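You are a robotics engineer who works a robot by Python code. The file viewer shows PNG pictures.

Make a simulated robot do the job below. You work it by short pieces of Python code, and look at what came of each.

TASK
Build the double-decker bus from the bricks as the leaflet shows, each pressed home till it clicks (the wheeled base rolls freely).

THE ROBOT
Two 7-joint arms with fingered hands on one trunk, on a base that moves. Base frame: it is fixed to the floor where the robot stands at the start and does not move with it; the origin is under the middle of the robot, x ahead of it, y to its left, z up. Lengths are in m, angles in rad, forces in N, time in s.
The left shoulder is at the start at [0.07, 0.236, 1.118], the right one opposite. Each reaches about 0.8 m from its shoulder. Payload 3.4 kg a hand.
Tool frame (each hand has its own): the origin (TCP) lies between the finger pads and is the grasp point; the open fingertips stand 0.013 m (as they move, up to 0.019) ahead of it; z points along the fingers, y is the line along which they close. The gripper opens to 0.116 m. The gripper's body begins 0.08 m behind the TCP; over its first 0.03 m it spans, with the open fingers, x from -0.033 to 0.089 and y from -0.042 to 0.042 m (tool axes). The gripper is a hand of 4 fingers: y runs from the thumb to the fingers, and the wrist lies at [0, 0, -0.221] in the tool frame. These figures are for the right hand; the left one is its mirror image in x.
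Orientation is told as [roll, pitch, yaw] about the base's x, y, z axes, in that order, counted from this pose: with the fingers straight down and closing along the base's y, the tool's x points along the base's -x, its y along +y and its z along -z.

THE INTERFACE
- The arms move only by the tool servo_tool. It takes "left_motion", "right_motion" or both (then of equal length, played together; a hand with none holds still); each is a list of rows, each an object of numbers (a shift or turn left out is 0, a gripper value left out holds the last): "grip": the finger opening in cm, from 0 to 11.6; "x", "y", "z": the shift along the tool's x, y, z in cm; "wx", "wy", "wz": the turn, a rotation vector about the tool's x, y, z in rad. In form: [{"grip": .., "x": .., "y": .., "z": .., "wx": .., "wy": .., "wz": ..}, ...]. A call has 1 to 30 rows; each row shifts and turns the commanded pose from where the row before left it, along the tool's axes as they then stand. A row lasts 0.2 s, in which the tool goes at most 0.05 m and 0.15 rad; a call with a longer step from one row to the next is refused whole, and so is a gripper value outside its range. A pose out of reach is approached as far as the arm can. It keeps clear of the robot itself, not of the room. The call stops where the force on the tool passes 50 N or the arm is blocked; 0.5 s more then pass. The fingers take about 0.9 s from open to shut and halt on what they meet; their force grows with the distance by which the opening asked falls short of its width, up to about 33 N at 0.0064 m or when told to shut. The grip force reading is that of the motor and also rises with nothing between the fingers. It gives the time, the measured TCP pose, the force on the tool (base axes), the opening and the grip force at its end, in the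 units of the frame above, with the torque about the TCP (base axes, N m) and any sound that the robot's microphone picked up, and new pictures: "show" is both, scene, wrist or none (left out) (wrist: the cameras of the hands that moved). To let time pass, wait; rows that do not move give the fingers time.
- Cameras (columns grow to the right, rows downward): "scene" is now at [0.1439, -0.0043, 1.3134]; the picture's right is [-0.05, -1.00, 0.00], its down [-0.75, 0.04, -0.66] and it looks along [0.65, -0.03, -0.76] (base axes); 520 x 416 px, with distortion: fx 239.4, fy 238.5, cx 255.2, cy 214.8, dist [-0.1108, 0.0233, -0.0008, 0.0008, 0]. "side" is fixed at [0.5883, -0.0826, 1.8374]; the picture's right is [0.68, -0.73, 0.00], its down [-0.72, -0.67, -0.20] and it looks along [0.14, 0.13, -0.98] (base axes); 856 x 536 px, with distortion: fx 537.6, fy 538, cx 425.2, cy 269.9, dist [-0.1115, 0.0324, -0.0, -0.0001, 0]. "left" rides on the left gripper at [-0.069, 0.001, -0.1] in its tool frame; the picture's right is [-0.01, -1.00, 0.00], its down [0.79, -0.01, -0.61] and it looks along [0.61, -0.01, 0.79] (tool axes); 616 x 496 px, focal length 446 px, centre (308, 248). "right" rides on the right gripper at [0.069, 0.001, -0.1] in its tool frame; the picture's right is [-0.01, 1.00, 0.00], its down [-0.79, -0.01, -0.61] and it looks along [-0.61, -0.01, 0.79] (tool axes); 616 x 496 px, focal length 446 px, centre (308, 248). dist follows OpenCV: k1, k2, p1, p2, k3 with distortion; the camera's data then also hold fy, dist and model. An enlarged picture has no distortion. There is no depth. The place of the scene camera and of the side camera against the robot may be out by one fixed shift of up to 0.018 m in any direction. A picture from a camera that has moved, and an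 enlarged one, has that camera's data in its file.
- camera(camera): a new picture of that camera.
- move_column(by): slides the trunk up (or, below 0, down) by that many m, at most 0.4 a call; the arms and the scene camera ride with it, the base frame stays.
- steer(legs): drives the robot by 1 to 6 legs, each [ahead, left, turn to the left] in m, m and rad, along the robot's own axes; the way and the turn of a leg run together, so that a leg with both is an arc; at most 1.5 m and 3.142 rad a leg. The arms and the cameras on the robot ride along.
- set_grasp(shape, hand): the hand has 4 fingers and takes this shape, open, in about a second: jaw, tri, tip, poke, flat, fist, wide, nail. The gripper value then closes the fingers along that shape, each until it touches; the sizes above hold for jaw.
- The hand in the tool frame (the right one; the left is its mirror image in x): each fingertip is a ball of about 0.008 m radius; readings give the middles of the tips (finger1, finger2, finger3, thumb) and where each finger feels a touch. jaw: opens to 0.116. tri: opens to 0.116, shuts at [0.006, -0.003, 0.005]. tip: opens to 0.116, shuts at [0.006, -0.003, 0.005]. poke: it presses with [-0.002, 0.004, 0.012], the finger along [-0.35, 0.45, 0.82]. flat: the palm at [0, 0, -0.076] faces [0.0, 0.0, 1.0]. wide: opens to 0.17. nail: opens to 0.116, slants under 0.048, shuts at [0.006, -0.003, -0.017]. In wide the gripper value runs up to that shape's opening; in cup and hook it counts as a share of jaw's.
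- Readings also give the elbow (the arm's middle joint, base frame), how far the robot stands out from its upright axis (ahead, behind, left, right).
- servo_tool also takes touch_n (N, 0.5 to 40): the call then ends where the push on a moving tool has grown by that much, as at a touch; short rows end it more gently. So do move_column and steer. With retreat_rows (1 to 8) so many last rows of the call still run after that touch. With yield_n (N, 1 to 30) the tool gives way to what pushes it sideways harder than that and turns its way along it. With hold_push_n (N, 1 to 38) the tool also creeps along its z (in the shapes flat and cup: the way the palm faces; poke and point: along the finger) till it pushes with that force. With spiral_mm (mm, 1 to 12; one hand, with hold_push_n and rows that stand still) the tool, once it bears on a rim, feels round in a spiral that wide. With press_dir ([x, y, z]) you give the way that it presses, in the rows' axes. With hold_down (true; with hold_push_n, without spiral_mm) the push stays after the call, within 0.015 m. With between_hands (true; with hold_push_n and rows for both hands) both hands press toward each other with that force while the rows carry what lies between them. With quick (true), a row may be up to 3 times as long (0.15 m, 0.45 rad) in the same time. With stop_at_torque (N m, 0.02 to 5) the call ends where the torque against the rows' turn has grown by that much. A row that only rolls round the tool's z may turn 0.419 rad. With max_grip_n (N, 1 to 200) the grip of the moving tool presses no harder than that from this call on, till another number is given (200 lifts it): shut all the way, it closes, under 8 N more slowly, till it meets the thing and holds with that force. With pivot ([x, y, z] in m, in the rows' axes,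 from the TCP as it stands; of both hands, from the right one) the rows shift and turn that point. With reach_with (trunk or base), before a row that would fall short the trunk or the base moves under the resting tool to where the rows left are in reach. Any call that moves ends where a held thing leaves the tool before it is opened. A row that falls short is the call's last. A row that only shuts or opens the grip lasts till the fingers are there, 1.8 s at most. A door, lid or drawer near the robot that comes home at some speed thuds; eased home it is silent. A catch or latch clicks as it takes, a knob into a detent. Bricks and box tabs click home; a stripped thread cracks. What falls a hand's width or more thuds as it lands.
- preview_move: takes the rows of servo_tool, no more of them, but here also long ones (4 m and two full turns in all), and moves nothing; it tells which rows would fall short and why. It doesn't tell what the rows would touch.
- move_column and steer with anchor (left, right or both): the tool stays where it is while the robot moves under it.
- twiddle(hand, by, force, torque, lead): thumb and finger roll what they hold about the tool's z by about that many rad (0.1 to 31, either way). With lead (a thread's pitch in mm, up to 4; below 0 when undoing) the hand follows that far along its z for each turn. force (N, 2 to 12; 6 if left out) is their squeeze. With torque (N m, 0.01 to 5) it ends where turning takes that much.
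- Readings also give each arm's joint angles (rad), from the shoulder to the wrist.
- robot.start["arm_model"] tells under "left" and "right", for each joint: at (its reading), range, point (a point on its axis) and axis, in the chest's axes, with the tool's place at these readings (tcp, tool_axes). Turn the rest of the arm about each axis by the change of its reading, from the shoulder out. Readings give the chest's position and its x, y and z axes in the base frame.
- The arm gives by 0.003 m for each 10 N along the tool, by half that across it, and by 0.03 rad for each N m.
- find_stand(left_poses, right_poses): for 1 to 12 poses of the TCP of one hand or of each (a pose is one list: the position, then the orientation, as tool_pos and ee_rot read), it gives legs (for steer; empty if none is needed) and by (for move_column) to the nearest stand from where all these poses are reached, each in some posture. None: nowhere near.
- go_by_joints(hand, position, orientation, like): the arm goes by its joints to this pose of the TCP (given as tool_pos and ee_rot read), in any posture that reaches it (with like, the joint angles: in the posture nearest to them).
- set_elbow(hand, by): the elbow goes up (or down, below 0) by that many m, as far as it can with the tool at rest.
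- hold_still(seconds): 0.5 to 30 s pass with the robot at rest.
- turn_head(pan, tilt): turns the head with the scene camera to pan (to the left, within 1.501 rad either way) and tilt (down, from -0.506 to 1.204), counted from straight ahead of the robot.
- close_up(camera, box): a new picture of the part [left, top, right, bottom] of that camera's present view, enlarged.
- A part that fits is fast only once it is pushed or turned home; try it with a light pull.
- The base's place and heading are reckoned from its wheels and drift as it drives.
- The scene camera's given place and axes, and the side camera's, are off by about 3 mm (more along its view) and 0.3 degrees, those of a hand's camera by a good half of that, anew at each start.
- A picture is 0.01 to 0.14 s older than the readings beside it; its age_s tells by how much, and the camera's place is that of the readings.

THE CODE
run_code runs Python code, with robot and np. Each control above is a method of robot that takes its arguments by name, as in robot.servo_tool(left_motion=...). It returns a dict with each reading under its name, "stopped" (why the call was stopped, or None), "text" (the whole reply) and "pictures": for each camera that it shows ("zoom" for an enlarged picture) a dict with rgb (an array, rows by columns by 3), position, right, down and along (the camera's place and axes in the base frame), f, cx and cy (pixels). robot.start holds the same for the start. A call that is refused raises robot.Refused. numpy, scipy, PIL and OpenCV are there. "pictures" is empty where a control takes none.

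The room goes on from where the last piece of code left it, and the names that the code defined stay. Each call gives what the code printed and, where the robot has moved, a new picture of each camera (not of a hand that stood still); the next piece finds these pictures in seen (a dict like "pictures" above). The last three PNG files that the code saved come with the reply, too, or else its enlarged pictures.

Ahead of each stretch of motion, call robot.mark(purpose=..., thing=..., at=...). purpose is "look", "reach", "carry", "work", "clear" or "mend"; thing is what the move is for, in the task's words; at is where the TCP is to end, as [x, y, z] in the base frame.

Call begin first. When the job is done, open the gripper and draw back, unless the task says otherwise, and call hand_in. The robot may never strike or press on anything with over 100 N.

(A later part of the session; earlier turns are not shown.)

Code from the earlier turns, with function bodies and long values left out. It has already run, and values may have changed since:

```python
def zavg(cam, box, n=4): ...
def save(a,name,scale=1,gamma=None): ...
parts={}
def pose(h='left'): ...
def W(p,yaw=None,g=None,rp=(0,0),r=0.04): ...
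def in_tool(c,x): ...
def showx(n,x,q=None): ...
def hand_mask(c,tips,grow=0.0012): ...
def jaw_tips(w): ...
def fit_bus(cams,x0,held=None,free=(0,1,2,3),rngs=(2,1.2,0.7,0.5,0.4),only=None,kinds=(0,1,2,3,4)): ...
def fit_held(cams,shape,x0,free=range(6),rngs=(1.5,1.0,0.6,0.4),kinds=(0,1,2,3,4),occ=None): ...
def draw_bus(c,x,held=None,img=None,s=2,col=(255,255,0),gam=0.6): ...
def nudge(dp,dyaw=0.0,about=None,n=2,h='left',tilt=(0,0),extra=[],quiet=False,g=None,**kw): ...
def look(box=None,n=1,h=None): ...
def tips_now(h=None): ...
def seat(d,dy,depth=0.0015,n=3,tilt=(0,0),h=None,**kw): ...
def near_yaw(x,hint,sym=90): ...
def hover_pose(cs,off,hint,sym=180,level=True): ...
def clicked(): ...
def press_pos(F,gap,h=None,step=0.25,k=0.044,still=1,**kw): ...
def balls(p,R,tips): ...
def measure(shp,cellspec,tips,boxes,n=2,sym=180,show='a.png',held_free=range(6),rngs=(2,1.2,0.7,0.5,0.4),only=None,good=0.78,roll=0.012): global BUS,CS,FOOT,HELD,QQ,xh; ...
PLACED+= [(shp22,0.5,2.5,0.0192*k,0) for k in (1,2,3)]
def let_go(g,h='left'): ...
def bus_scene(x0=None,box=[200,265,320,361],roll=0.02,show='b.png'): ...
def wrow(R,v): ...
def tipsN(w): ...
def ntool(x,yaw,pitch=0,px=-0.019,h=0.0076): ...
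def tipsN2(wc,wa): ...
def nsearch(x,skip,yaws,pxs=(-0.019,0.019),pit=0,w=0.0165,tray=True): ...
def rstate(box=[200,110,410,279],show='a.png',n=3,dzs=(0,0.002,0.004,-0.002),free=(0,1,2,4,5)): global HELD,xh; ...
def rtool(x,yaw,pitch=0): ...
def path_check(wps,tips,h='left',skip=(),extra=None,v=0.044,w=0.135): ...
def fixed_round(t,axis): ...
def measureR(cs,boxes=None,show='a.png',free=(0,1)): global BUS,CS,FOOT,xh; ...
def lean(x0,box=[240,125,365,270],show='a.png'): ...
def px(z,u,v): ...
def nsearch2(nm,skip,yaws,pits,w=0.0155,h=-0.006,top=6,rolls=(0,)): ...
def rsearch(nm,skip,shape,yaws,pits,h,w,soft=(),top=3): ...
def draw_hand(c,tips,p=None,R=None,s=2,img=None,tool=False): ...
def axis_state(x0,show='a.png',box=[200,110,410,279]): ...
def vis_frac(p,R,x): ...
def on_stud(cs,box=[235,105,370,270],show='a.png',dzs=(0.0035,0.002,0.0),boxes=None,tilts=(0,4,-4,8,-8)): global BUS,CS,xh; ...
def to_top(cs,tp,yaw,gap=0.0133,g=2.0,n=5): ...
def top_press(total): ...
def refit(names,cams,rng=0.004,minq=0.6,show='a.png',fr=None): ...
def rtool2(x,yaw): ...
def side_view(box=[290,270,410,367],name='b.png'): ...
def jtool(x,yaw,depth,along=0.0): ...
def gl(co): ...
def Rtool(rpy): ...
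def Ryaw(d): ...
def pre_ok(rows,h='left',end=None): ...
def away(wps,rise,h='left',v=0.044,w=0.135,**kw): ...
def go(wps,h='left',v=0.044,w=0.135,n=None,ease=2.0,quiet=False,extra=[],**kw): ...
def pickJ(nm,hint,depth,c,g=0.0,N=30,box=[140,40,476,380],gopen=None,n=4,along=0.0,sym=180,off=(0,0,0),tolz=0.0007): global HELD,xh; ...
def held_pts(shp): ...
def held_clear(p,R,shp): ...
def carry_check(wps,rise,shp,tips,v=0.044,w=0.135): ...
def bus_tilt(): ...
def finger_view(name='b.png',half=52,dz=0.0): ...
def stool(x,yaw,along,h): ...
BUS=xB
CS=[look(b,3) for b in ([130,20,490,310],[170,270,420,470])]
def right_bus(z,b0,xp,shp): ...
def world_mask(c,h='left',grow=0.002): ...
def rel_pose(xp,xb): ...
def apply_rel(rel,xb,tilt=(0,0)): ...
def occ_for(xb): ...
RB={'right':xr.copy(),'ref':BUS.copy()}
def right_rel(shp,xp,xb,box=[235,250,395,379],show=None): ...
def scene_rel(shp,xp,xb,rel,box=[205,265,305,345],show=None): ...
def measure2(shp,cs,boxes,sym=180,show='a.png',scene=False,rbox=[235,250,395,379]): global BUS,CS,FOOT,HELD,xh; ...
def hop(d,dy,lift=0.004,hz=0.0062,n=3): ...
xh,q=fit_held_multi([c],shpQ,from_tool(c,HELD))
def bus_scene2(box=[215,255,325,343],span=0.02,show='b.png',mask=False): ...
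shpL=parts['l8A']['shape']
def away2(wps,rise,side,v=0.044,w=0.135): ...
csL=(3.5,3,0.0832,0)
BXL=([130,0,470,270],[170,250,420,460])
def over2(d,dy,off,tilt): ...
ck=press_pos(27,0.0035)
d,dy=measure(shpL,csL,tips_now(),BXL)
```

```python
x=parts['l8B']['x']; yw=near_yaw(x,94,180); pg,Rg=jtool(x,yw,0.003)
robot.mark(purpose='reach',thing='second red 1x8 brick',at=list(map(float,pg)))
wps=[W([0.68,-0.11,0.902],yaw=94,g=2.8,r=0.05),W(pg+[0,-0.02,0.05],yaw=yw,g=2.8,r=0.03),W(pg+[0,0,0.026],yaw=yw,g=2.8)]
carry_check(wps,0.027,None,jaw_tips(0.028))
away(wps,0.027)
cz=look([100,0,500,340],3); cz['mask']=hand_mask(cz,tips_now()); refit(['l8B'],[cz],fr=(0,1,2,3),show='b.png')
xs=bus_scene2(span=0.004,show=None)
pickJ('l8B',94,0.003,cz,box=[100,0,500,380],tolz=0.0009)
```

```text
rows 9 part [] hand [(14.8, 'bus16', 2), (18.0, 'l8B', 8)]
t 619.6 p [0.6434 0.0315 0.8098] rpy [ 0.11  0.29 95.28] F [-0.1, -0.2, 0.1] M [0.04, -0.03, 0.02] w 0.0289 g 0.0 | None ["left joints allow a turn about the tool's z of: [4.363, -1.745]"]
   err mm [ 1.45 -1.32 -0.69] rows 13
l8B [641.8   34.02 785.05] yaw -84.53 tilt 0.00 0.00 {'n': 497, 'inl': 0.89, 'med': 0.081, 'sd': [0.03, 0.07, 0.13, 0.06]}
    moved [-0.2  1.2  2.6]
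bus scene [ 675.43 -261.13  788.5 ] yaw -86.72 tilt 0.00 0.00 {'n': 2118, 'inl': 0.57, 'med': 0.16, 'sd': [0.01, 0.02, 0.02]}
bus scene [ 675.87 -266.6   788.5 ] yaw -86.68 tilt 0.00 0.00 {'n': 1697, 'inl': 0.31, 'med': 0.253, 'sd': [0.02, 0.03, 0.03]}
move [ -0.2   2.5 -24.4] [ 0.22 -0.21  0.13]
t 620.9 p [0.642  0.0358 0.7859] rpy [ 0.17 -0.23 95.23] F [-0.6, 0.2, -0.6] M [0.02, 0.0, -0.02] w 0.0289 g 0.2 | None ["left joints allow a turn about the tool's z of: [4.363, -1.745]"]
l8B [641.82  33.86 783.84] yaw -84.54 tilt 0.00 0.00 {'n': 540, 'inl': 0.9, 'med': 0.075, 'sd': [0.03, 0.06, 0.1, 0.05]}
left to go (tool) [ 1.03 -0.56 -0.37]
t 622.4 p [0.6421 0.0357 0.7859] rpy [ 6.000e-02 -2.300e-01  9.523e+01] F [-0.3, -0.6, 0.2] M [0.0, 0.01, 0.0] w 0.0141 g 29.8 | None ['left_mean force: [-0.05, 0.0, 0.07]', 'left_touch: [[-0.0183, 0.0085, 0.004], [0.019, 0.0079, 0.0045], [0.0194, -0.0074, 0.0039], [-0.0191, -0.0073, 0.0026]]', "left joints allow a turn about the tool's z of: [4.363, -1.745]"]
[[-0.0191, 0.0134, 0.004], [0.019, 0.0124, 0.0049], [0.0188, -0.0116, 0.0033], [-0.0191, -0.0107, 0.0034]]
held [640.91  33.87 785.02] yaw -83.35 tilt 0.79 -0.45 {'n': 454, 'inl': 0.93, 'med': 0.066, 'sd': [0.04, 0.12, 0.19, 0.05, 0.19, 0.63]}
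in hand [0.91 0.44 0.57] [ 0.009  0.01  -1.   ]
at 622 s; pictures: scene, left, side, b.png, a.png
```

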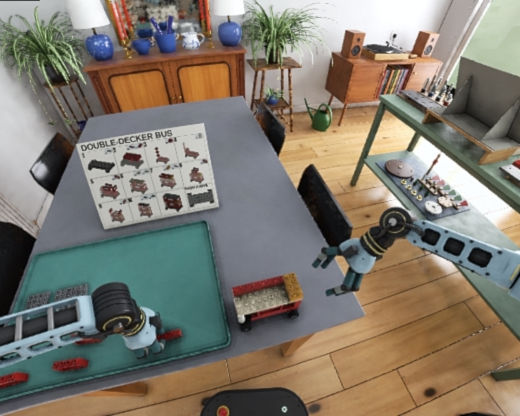

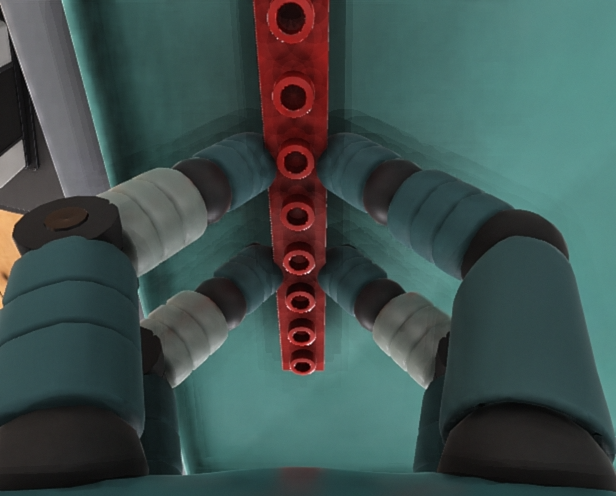

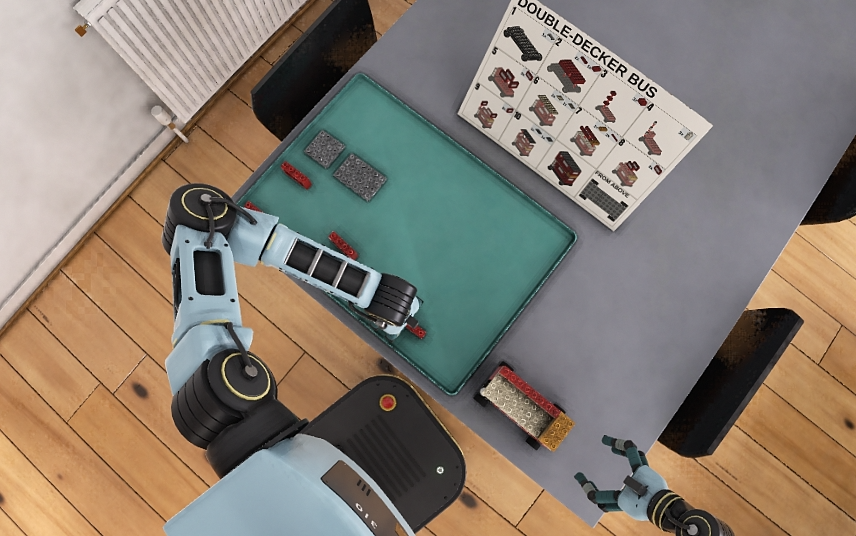

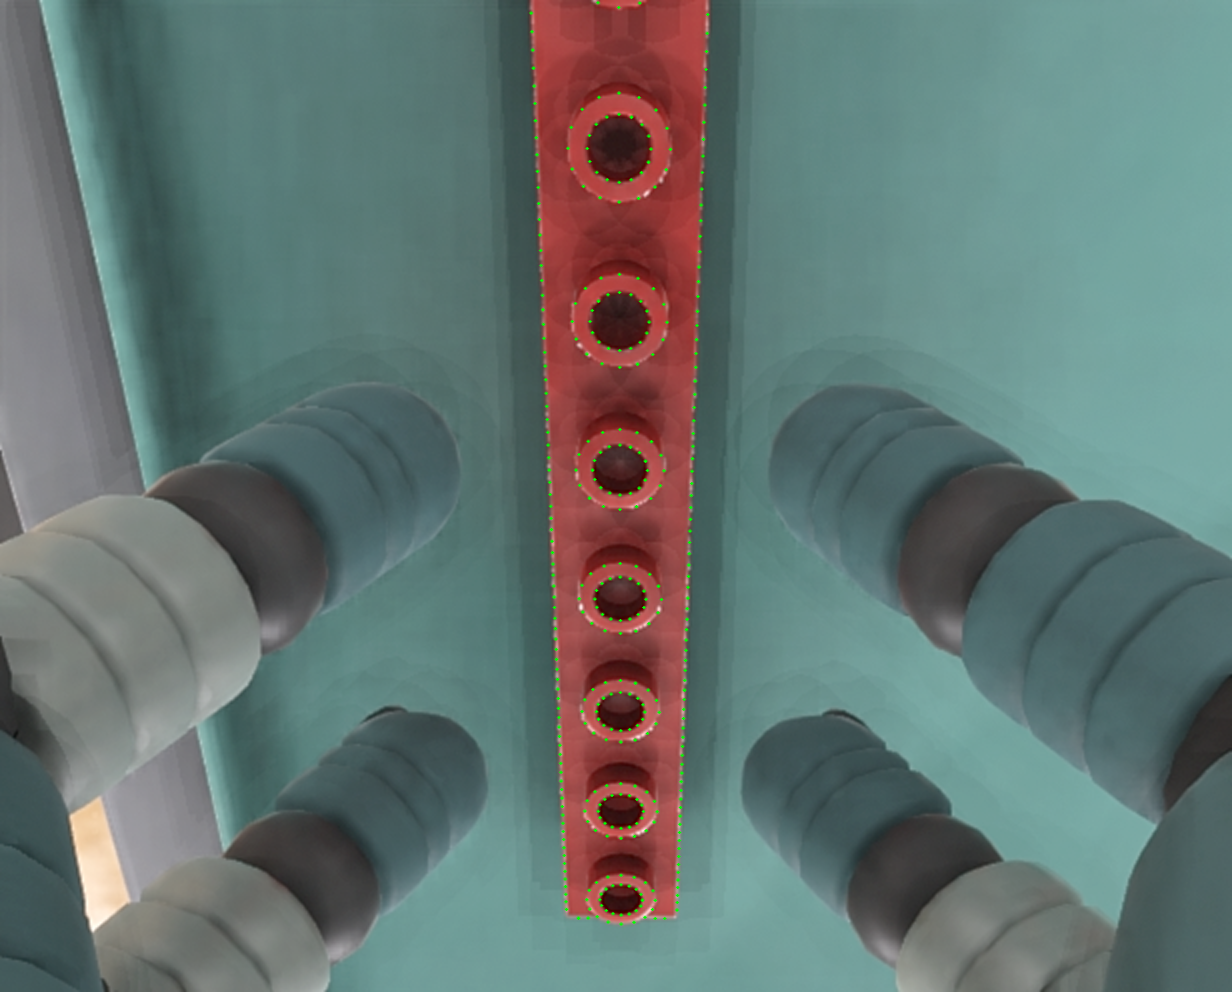

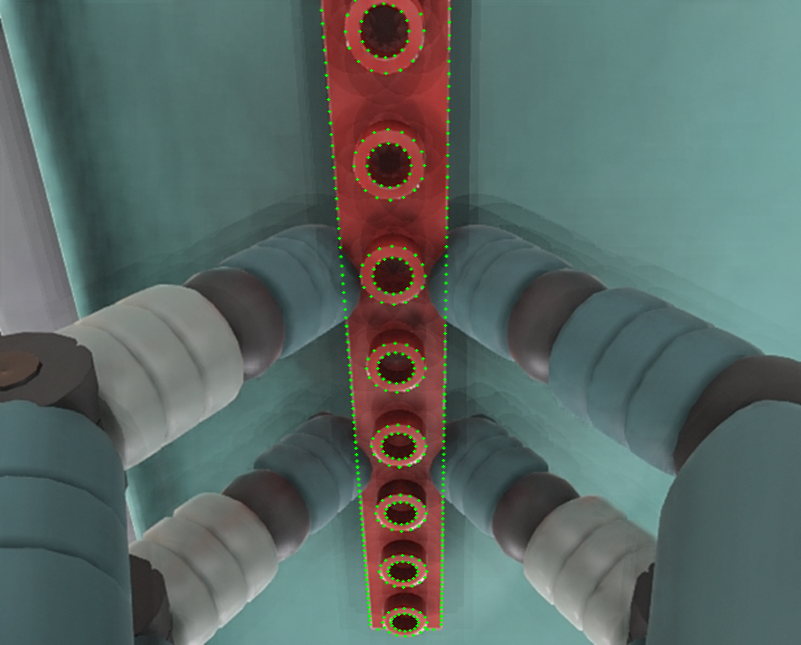

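```python
csL=(3.5,0,0.0832,0); BUS[:3]=[0.6752,-0.2583,0.7916]; BUS[3]=np.radians(-86.72)
pt,e=hover_pose(csL,(-0.008,0,0.013),94); e[1]+=0.3; e[0]=0.8; print(pt,e)
robot.mark(purpose='carry',thing='second red 1x8 brick',at=list(map(float,pt)))
wps=[W([0.643,-0.005,0.888],yaw=94,r=0.05),W(pt+[-0.005,0.10,0.008],yaw=e[2],rp=e[:2],r=0.04),W(pt,yaw=e[2],rp=e[:2])]
carry_check(wps,0.03,shpL,tips_now())
away(wps,0.03); print(tips_now())
BXL=([150,0,490,270],[200,250,450,460])
d,dy=measure(shpL,csL,tips_now(),BXL)
z=side_view([190,220,440,422])
```

```text
[ 0.65027764 -0.23478538  0.88836181] [ 0.8         0.79980721 91.98429668]
rows 9 part [(7.9, 'bus15', 8), (9.1, 'bus13', 8), (86.1, 'wC', 0)] hand [(16.9, 'bus13', 8), (21.7, 'bus16', 6), (120.8, 'wC', 0)]
t 626.2 p [ 0.6519 -0.2348  0.8893] rpy [ 0.92  0.74 92.36] F [-0.2, 0.2, 0.4] M [-0.01, 0.02, -0.01] w 0.0142 g 30.2 | None ['left_touch: [[-0.0194, 0.0075, 0.0042], [0.0174, 0.0081, 0.004], [0.0185, -0.0082, 0.0042], [-0.0178, -0.0074, 0.0031]]', "left joints allow a turn about the tool's z of: [4.712, -1.571]"]
   err mm [ 1.62 -0.01  0.94] rows 13
[[-0.0191, 0.0134, 0.004], [0.019, 0.0124, 0.0049], [0.0188, -0.0116, 0.0033], [-0.0181, -0.0119, 0.0027]]
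held [ 653.23 -237.01  887.62] yaw -86.38 tilt -0.28 -1.67 {'n': 495, 'inl': 0.96, 'med': 0.043, 'sd': [0.03, 0.12, 0.18, 0.04, 0.14, 0.56]}
bus  [ 676.86 -258.76  791.36] yaw -86.69 tilt 0.00 0.00 {'n': 576, 'inl': 0.89, 'med': 0.06, 'sd': [0.03, 0.05, 0.06, 0.03]}
FOOT off along/across/up [-6.95  2.21 13.07] yaw 0.32 in hand [1.24 0.18 0.85]
at 626 s; pictures: scene, left, side, a.png, b.png
```

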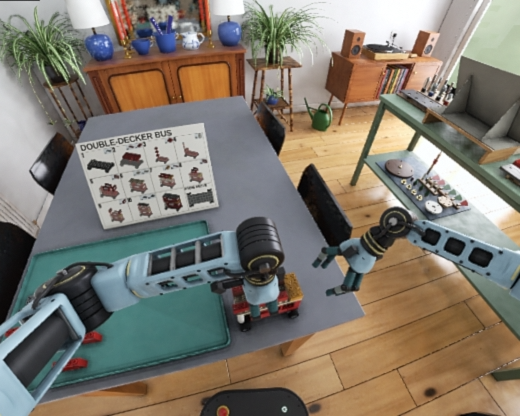

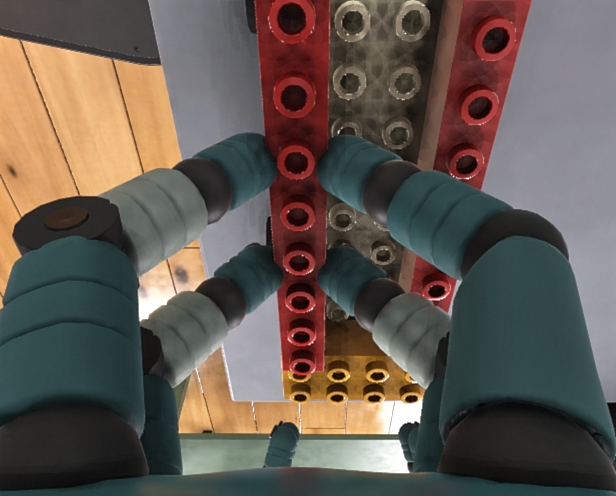

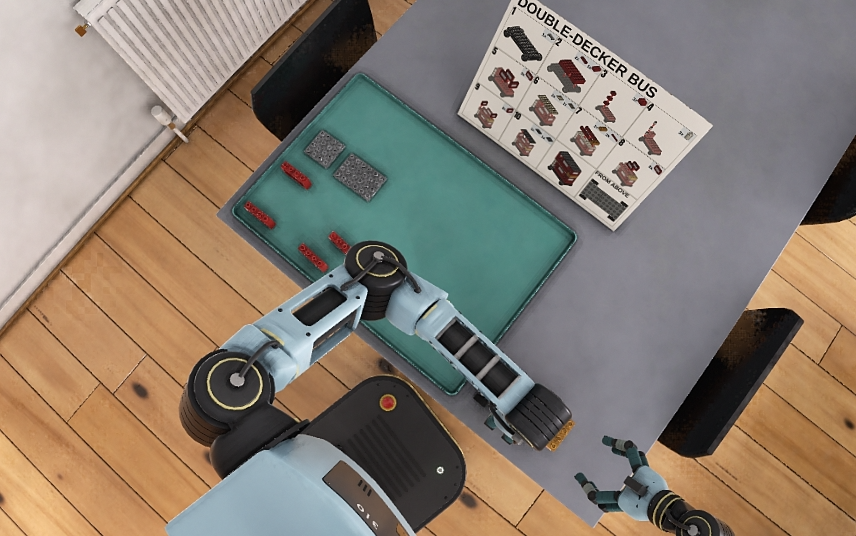

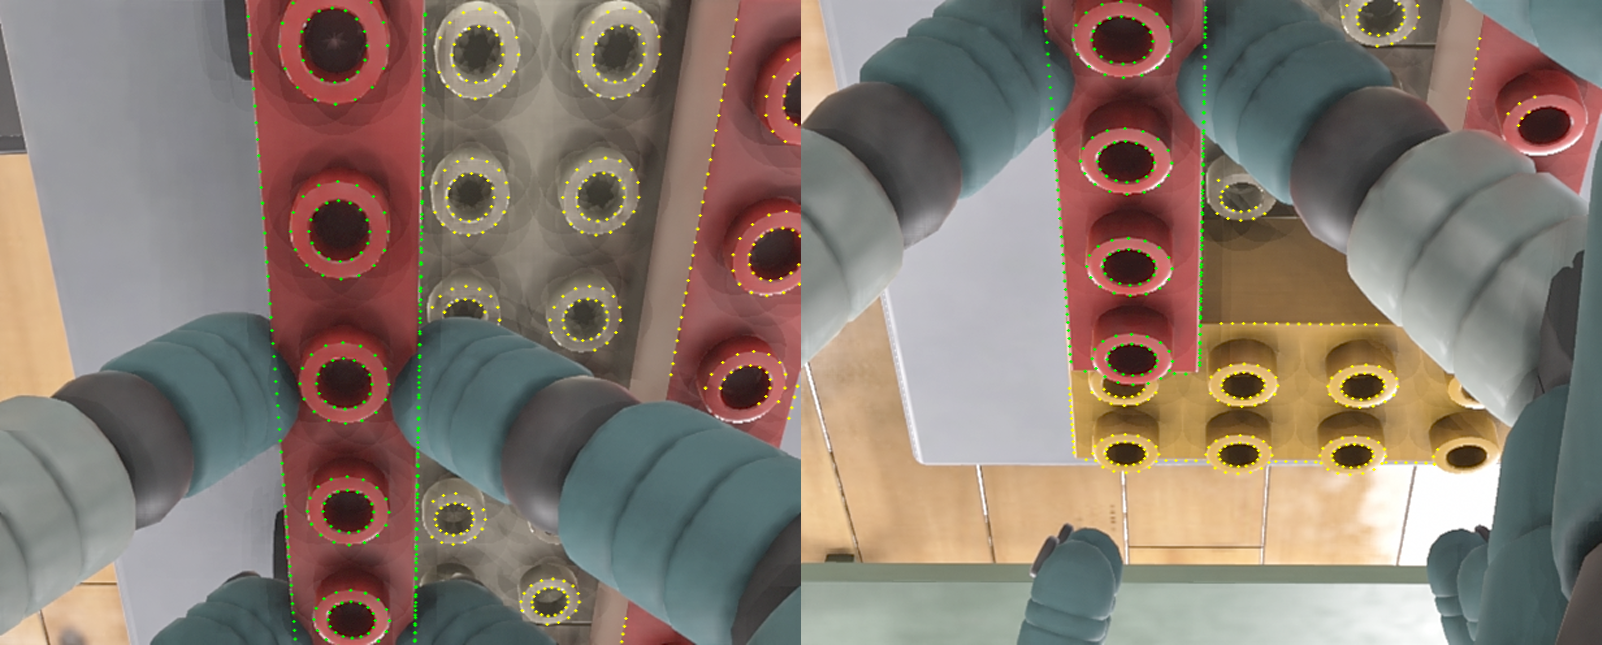

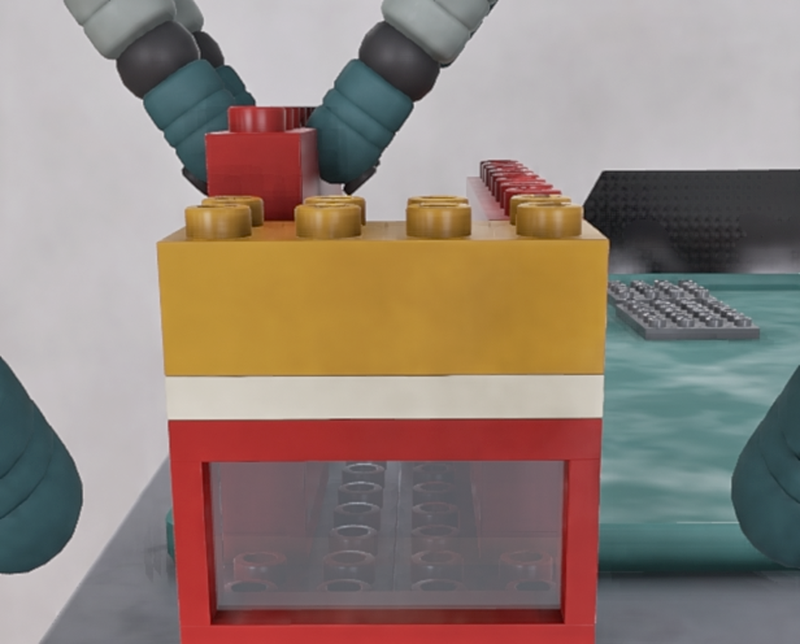

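```python
def right_roll(shp,xp,xb,box,show='b.png'):
    z=look(box,4,h='right'); z['mask']=world_mask(z,grow=0.0005)
    b0=RB['right'].copy(); b0[:2]+=xb[:2]-RB['ref'][:2]; b0[2]=0.7906; rel=rel_pose(xp,xb)
    xr,q=fit_bus([z],b0,(shp,apply_rel(rel,b0)),free=(0,2,5),rngs=(2,1.2,0.7,0.5,0.4)); showx('bus r',xr,q)
    x_,q2=fit_held([z],shp,apply_rel(rel,xr,(0,xr[5])),free=(0,2,5),occ=occ_for(xr),rngs=(1.5,1.0,0.7,0.5,0.4,0.3)); showx('part r',x_,q2)
    print('roll vs bus',round(float(np.degrees(x_[5]-xr[5])),2),'rel',((rel_pose(x_,xr)[0]-rel[0])*1000).round(2))
    if show: save(np.ascontiguousarray(draw_bus(z,xr,(shp,x_),s=1.6)[::-1,::-1]),show)
    return float(np.degrees(x_[5]-xr[5]))
rl=right_roll(shpL,xh,BUS,[240,290,400,419])
```

```text
bus r [ 675.8  -256.55  790.28] yaw -86.65 tilt 0.00 0.16 {'n': 761, 'inl': 0.73, 'med': 0.1, 'sd': [0.11, 0.03, 0.08]}
part r [ 651.62 -234.82  886.37] yaw -86.33 tilt 0.00 -3.77 {'n': 248, 'inl': 0.82, 'med': 0.113, 'sd': [0.13, 0.05, 0.49]}
roll vs bus -3.93 rel [-0.05 -0.79 -0.25]
at 626 s; pictures: b.png
```

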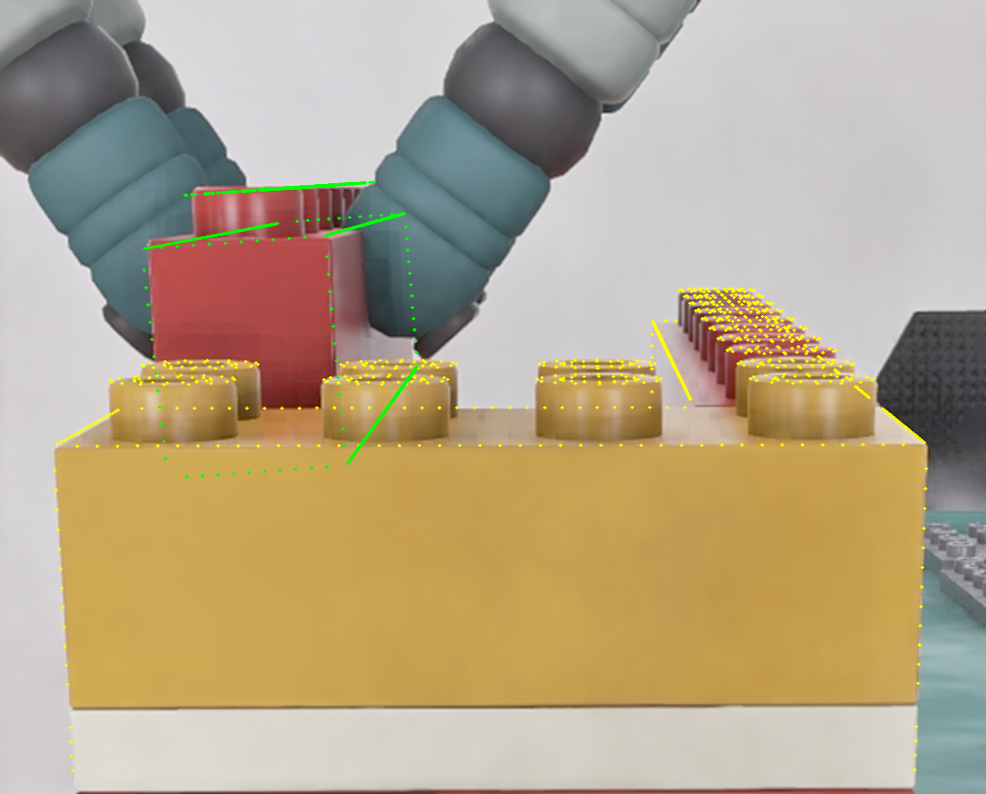

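```python
xh[5]=np.radians(-0.7); HELD=in_tool(CS[0],xh)
d,dy=measure(shpL,csL,tips_now(),BXL,held_free=(0,1,2,3,4),show=None)
over2(d,dy,(-0.0005,0,0.0057),(0,0.6)); d,dy=measure(shpL,csL,tips_now(),BXL,held_free=(0,1,2,3,4))
if abs(d[0])<0.002 and abs(d[1])<0.0013 and abs(dy)<0.6:
    robot.mark(purpose='work',thing='press the second red 1x8 brick home',at=list(map(float,pose('left')[0]-[0,0,d[2]])))
    seat(d,dy,depth=0.0015); d,dy=measure(shpL,csL,tips_now(),BXL,held_free=(0,1,2,3,4))
z=side_view([290,300,410,397])
```

```text
held [ 653.18 -236.99  887.66] yaw -86.38 tilt -0.32 -0.70 {'n': 495, 'inl': 0.97, 'med': 0.043, 'sd': [0.03, 0.12, 0.18, 0.04, 0.14]}
bus  [ 676.86 -258.76  791.36] yaw -86.69 tilt 0.00 0.00 {'n': 577, 'inl': 0.89, 'med': 0.061, 'sd': [0.03, 0.05, 0.06, 0.03]}
FOOT off along/across/up [-6.98  1.84 13.1 ] yaw 0.31 in hand [1.22 0.23 0.82]
t 627.1 p [ 0.6511 -0.2408  0.8812] rpy [ 1.6   1.03 91.9 ] F [0.8, 0.1, 1.0] M [0.0, -0.01, 0.0] w 0.0142 g 30.1 | None ['left_touch: [[-0.0188, 0.0082, 0.0036], [0.0184, 0.0079, 0.0043], [0.0185, -0.0084, 0.0036], [-0.0175, -0.0071, 0.0026]]', "left joints allow a turn about the tool's z of: [4.712, -1.571]"]
held [ 649.41 -242.99  880.84] yaw -87.00 tilt -0.72 0.06 {'n': 494, 'inl': 0.96, 'med': 0.046, 'sd': [0.03, 0.12, 0.18, 0.04, 0.14]}
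bus  [ 674.82 -258.39  791.69] yaw -86.75 tilt 0.00 0.00 {'n': 513, 'inl': 0.89, 'med': 0.06, 'sd': [0.03, 0.06, 0.06, 0.03]}
FOOT off along/across/up [-0.57 -0.53  5.95] yaw -0.25 in hand [1.21 0.23 0.82]
t 628.3 p [ 0.6514 -0.2418  0.8801] rpy [ 1.55  0.92 92.36] F [1.0, -0.3, 5.3] M [0.11, 0.03, -0.02] w 0.0144 g 29.5 | None ['left_touch: [[-0.0187, 0.0087, 0.0046], [0.0192, 0.0075, 0.0026], [0.018, -0.0075, 0.0026], [-0.0175, -0.0067, 0.003]]', "left joints allow a turn about the tool's z of: [4.712, -1.571]"]
held [ 650.74 -242.66  877.83] yaw -86.74 tilt -0.25 0.06 {'n': 497, 'inl': 0.97, 'med': 0.04, 'sd': [0.03, 0.13, 0.19, 0.04, 0.14]}
bus  [ 675.41 -257.45  791.05] yaw -86.70 tilt 0.00 0.00 {'n': 536, 'inl': 0.87, 'med': 0.059, 'sd': [0.03, 0.06, 0.06, 0.03]}
FOOT off along/across/up [-0.1   0.2   3.58] yaw -0.04 in hand [1.19 0.19 0.61]
at 628 s; pictures: scene, left, side, a.png, b.png
```

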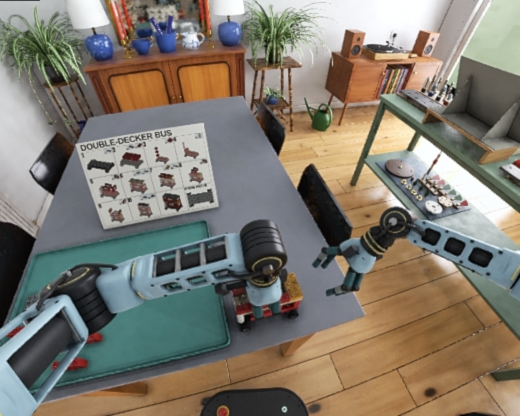

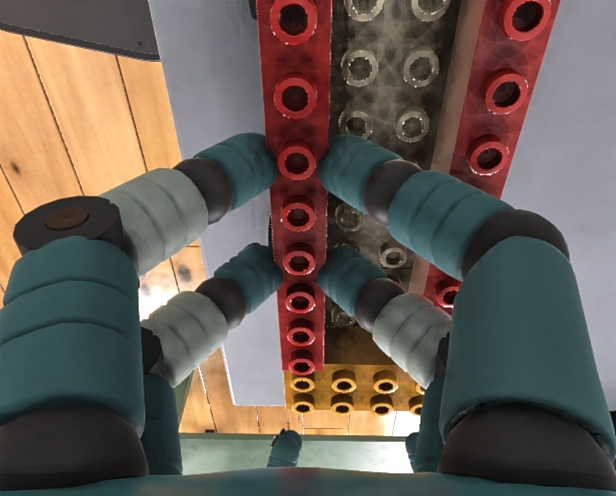

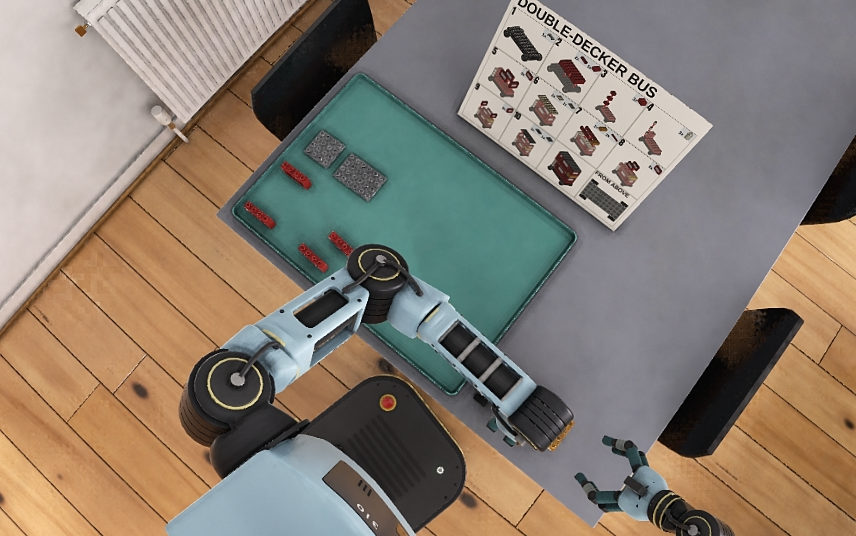

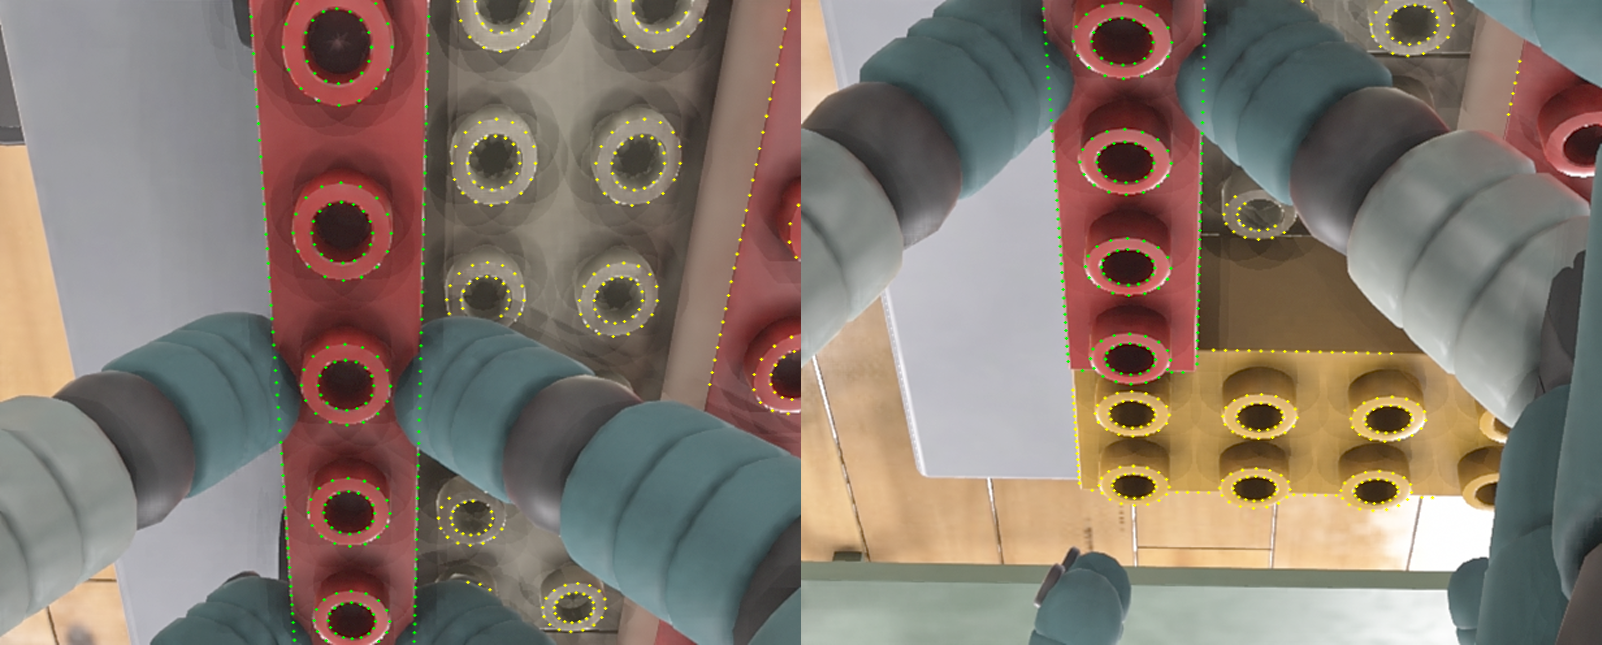

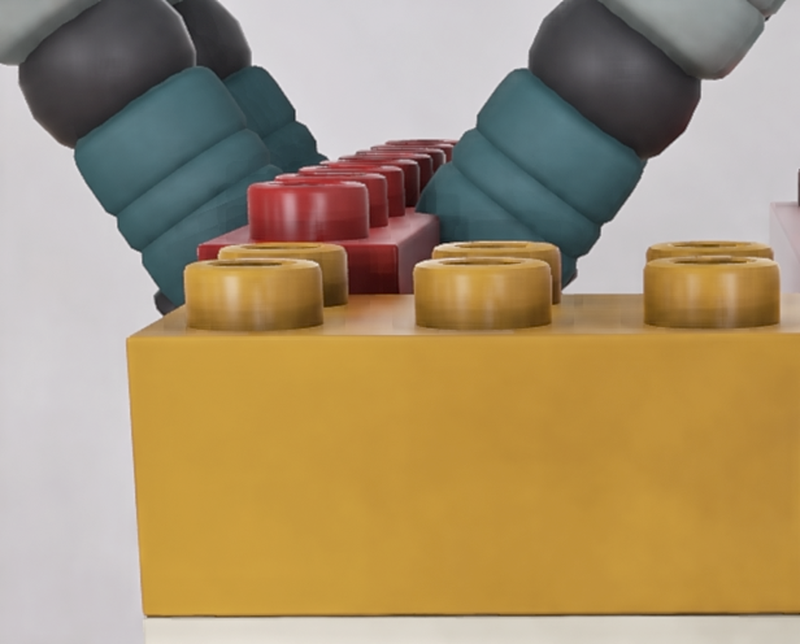

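```python
nudge([0,0,-0.002],0,about=FOOT,n=1,tilt=(0.4,0),quiet=True)
ck=press_pos(28,0.0035); print(ck,tips_now())
d,dy=measure(shpL,csL,tips_now(),BXL)
z=side_view([290,300,410,397])
```

```text
t 630.2 p [ 0.6501 -0.2419  0.8733] rpy [ 1.15  0.8  92.19] F [1.0, 0.5, 31.0] M [0.03, 0.01, -0.01] w 0.0158 g 30.4 | None ['left_touch: [[-0.0193, 0.0075, 0.0026], [0.0179, 0.0086, 0.0028], [0.0186, -0.0088, 0.0029], [-0.0186, -0.0067, 0.0026]]', "left joints allow a turn about the tool's z of: [4.712, -1.745]", 'heard: click']
True [[-0.0193, 0.0129, 0.0036], [0.019, 0.0124, 0.0049], [0.0188, -0.0116, 0.0033], [-0.0197, -0.0109, 0.0022]]
held [ 650.51 -245.21  873.65] yaw -86.59 tilt 0.07 -1.85 {'n': 473, 'inl': 0.97, 'med': 0.041, 'sd': [0.03, 0.11, 0.17, 0.04, 0.14, 0.55]}
bus  [ 675.39 -259.84  790.35] yaw -86.60 tilt 0.00 0.00 {'n': 520, 'inl': 0.88, 'med': 0.058, 'sd': [0.03, 0.06, 0.06, 0.03]}
FOOT off along/across/up [-0.06  0.65  0.11] yaw 0.0 in hand [ 1.2   0.11 -0.55]
at 630 s; pictures: scene, left, side, a.png, b.png
```

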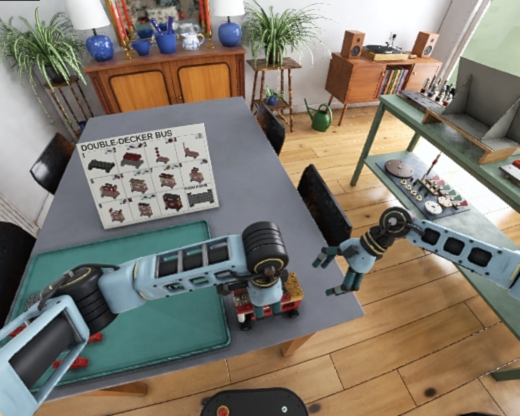

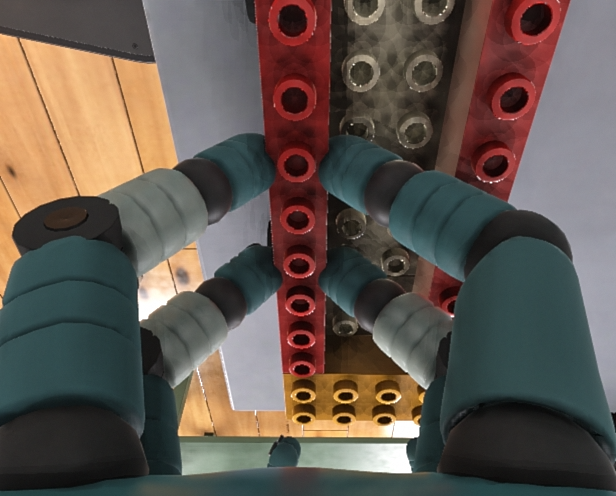

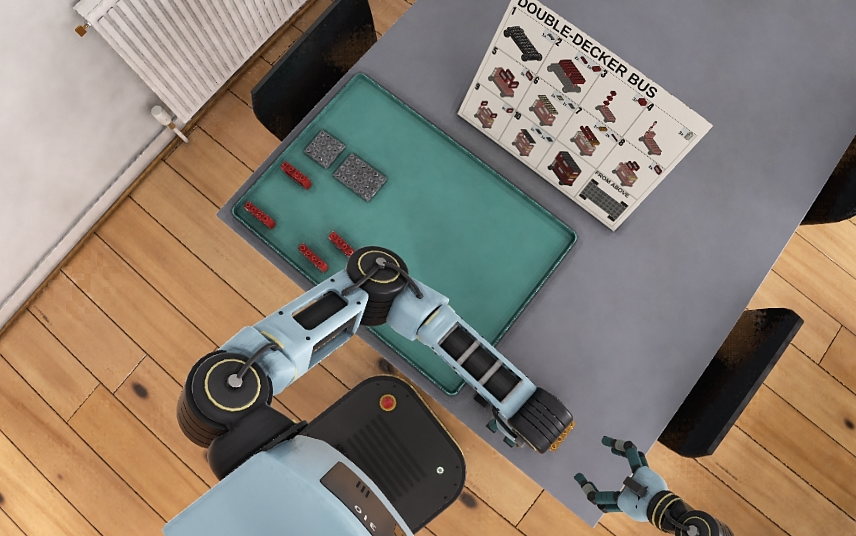

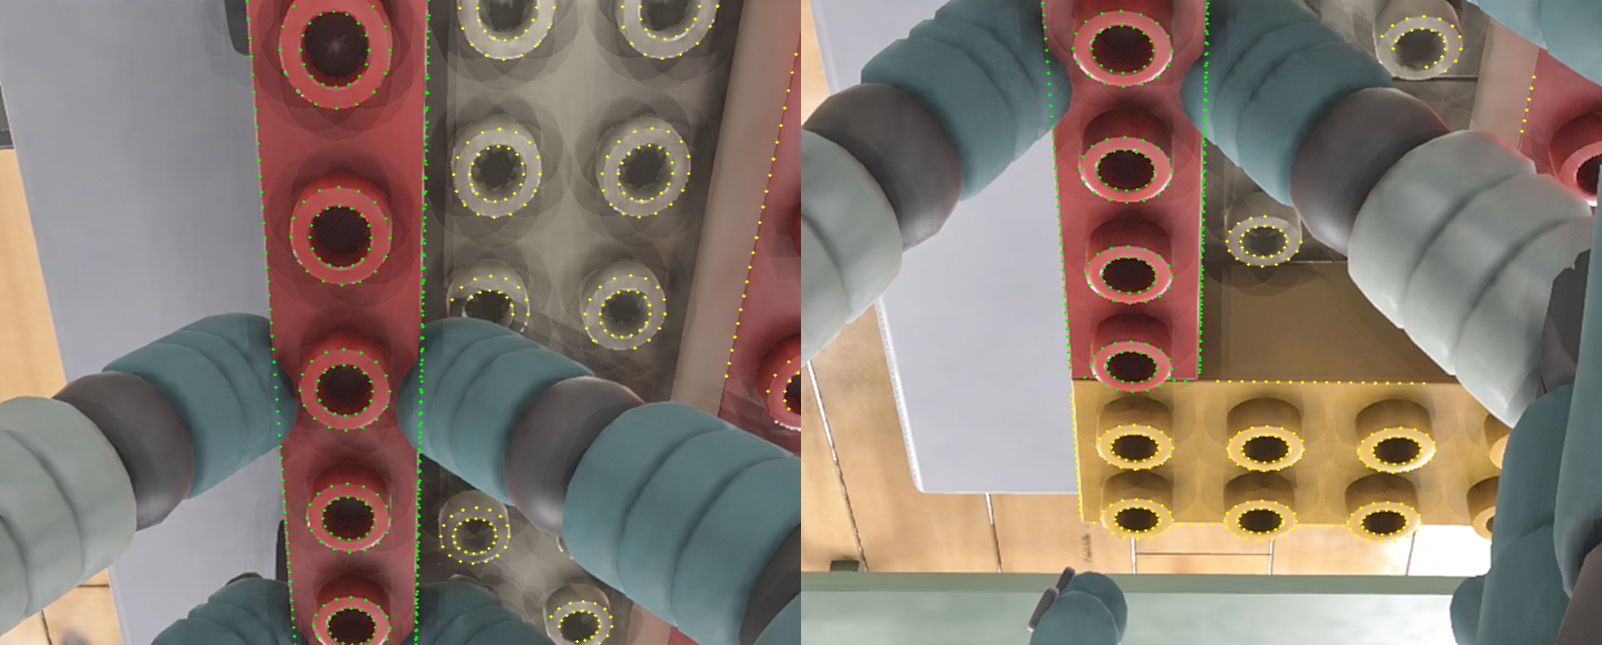

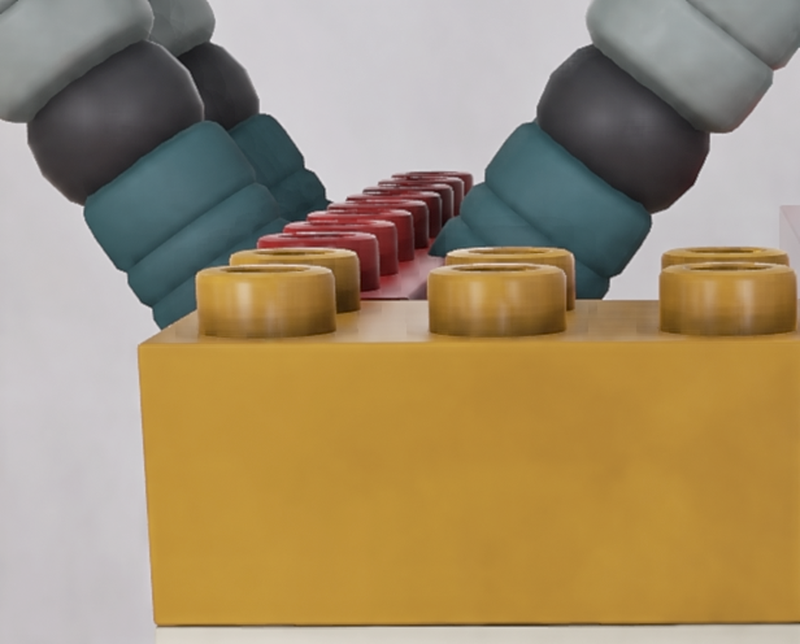

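```python
PLACED.append((shpL,)+csL); BUS[:3]=[0.6754,-0.2584,0.7916]
robot.mark(purpose='clear',thing='second red 1x8 brick',at=[0.650,-0.242,0.876])
r=let_go(2.6)
z=zavg('scene',[100,178,165,230],4); save(z,'a.png',2.0)
z=zavg('scene',[155,150,222,215],4); save(z,'b.png',2.0)
z=zavg('side',[530,130,640,235],4); save(z,'c.png',1.8)
```

```text
t 632.1 p [ 0.6511 -0.2412  0.875 ] rpy [ 1.32  0.34 92.25] F [-0.2, 0.9, 0.4] M [0.02, 0.02, -0.02] w 0.0261 g 0.1 | None ['left_mean force: [-0.26, 0.14, 0.34]', "left joints allow a turn about the tool's z of: [4.712, -1.571]"]
   rows 4 tips [[-0.0192, 0.0204, 0.0041], [0.0195, 0.0202, 0.0036], [0.0193, -0.02, 0.0044], [-0.0189, -0.019, 0.0046]] touch None
at 632 s; pictures: scene, left, side, a.png, b.png, c.png
```

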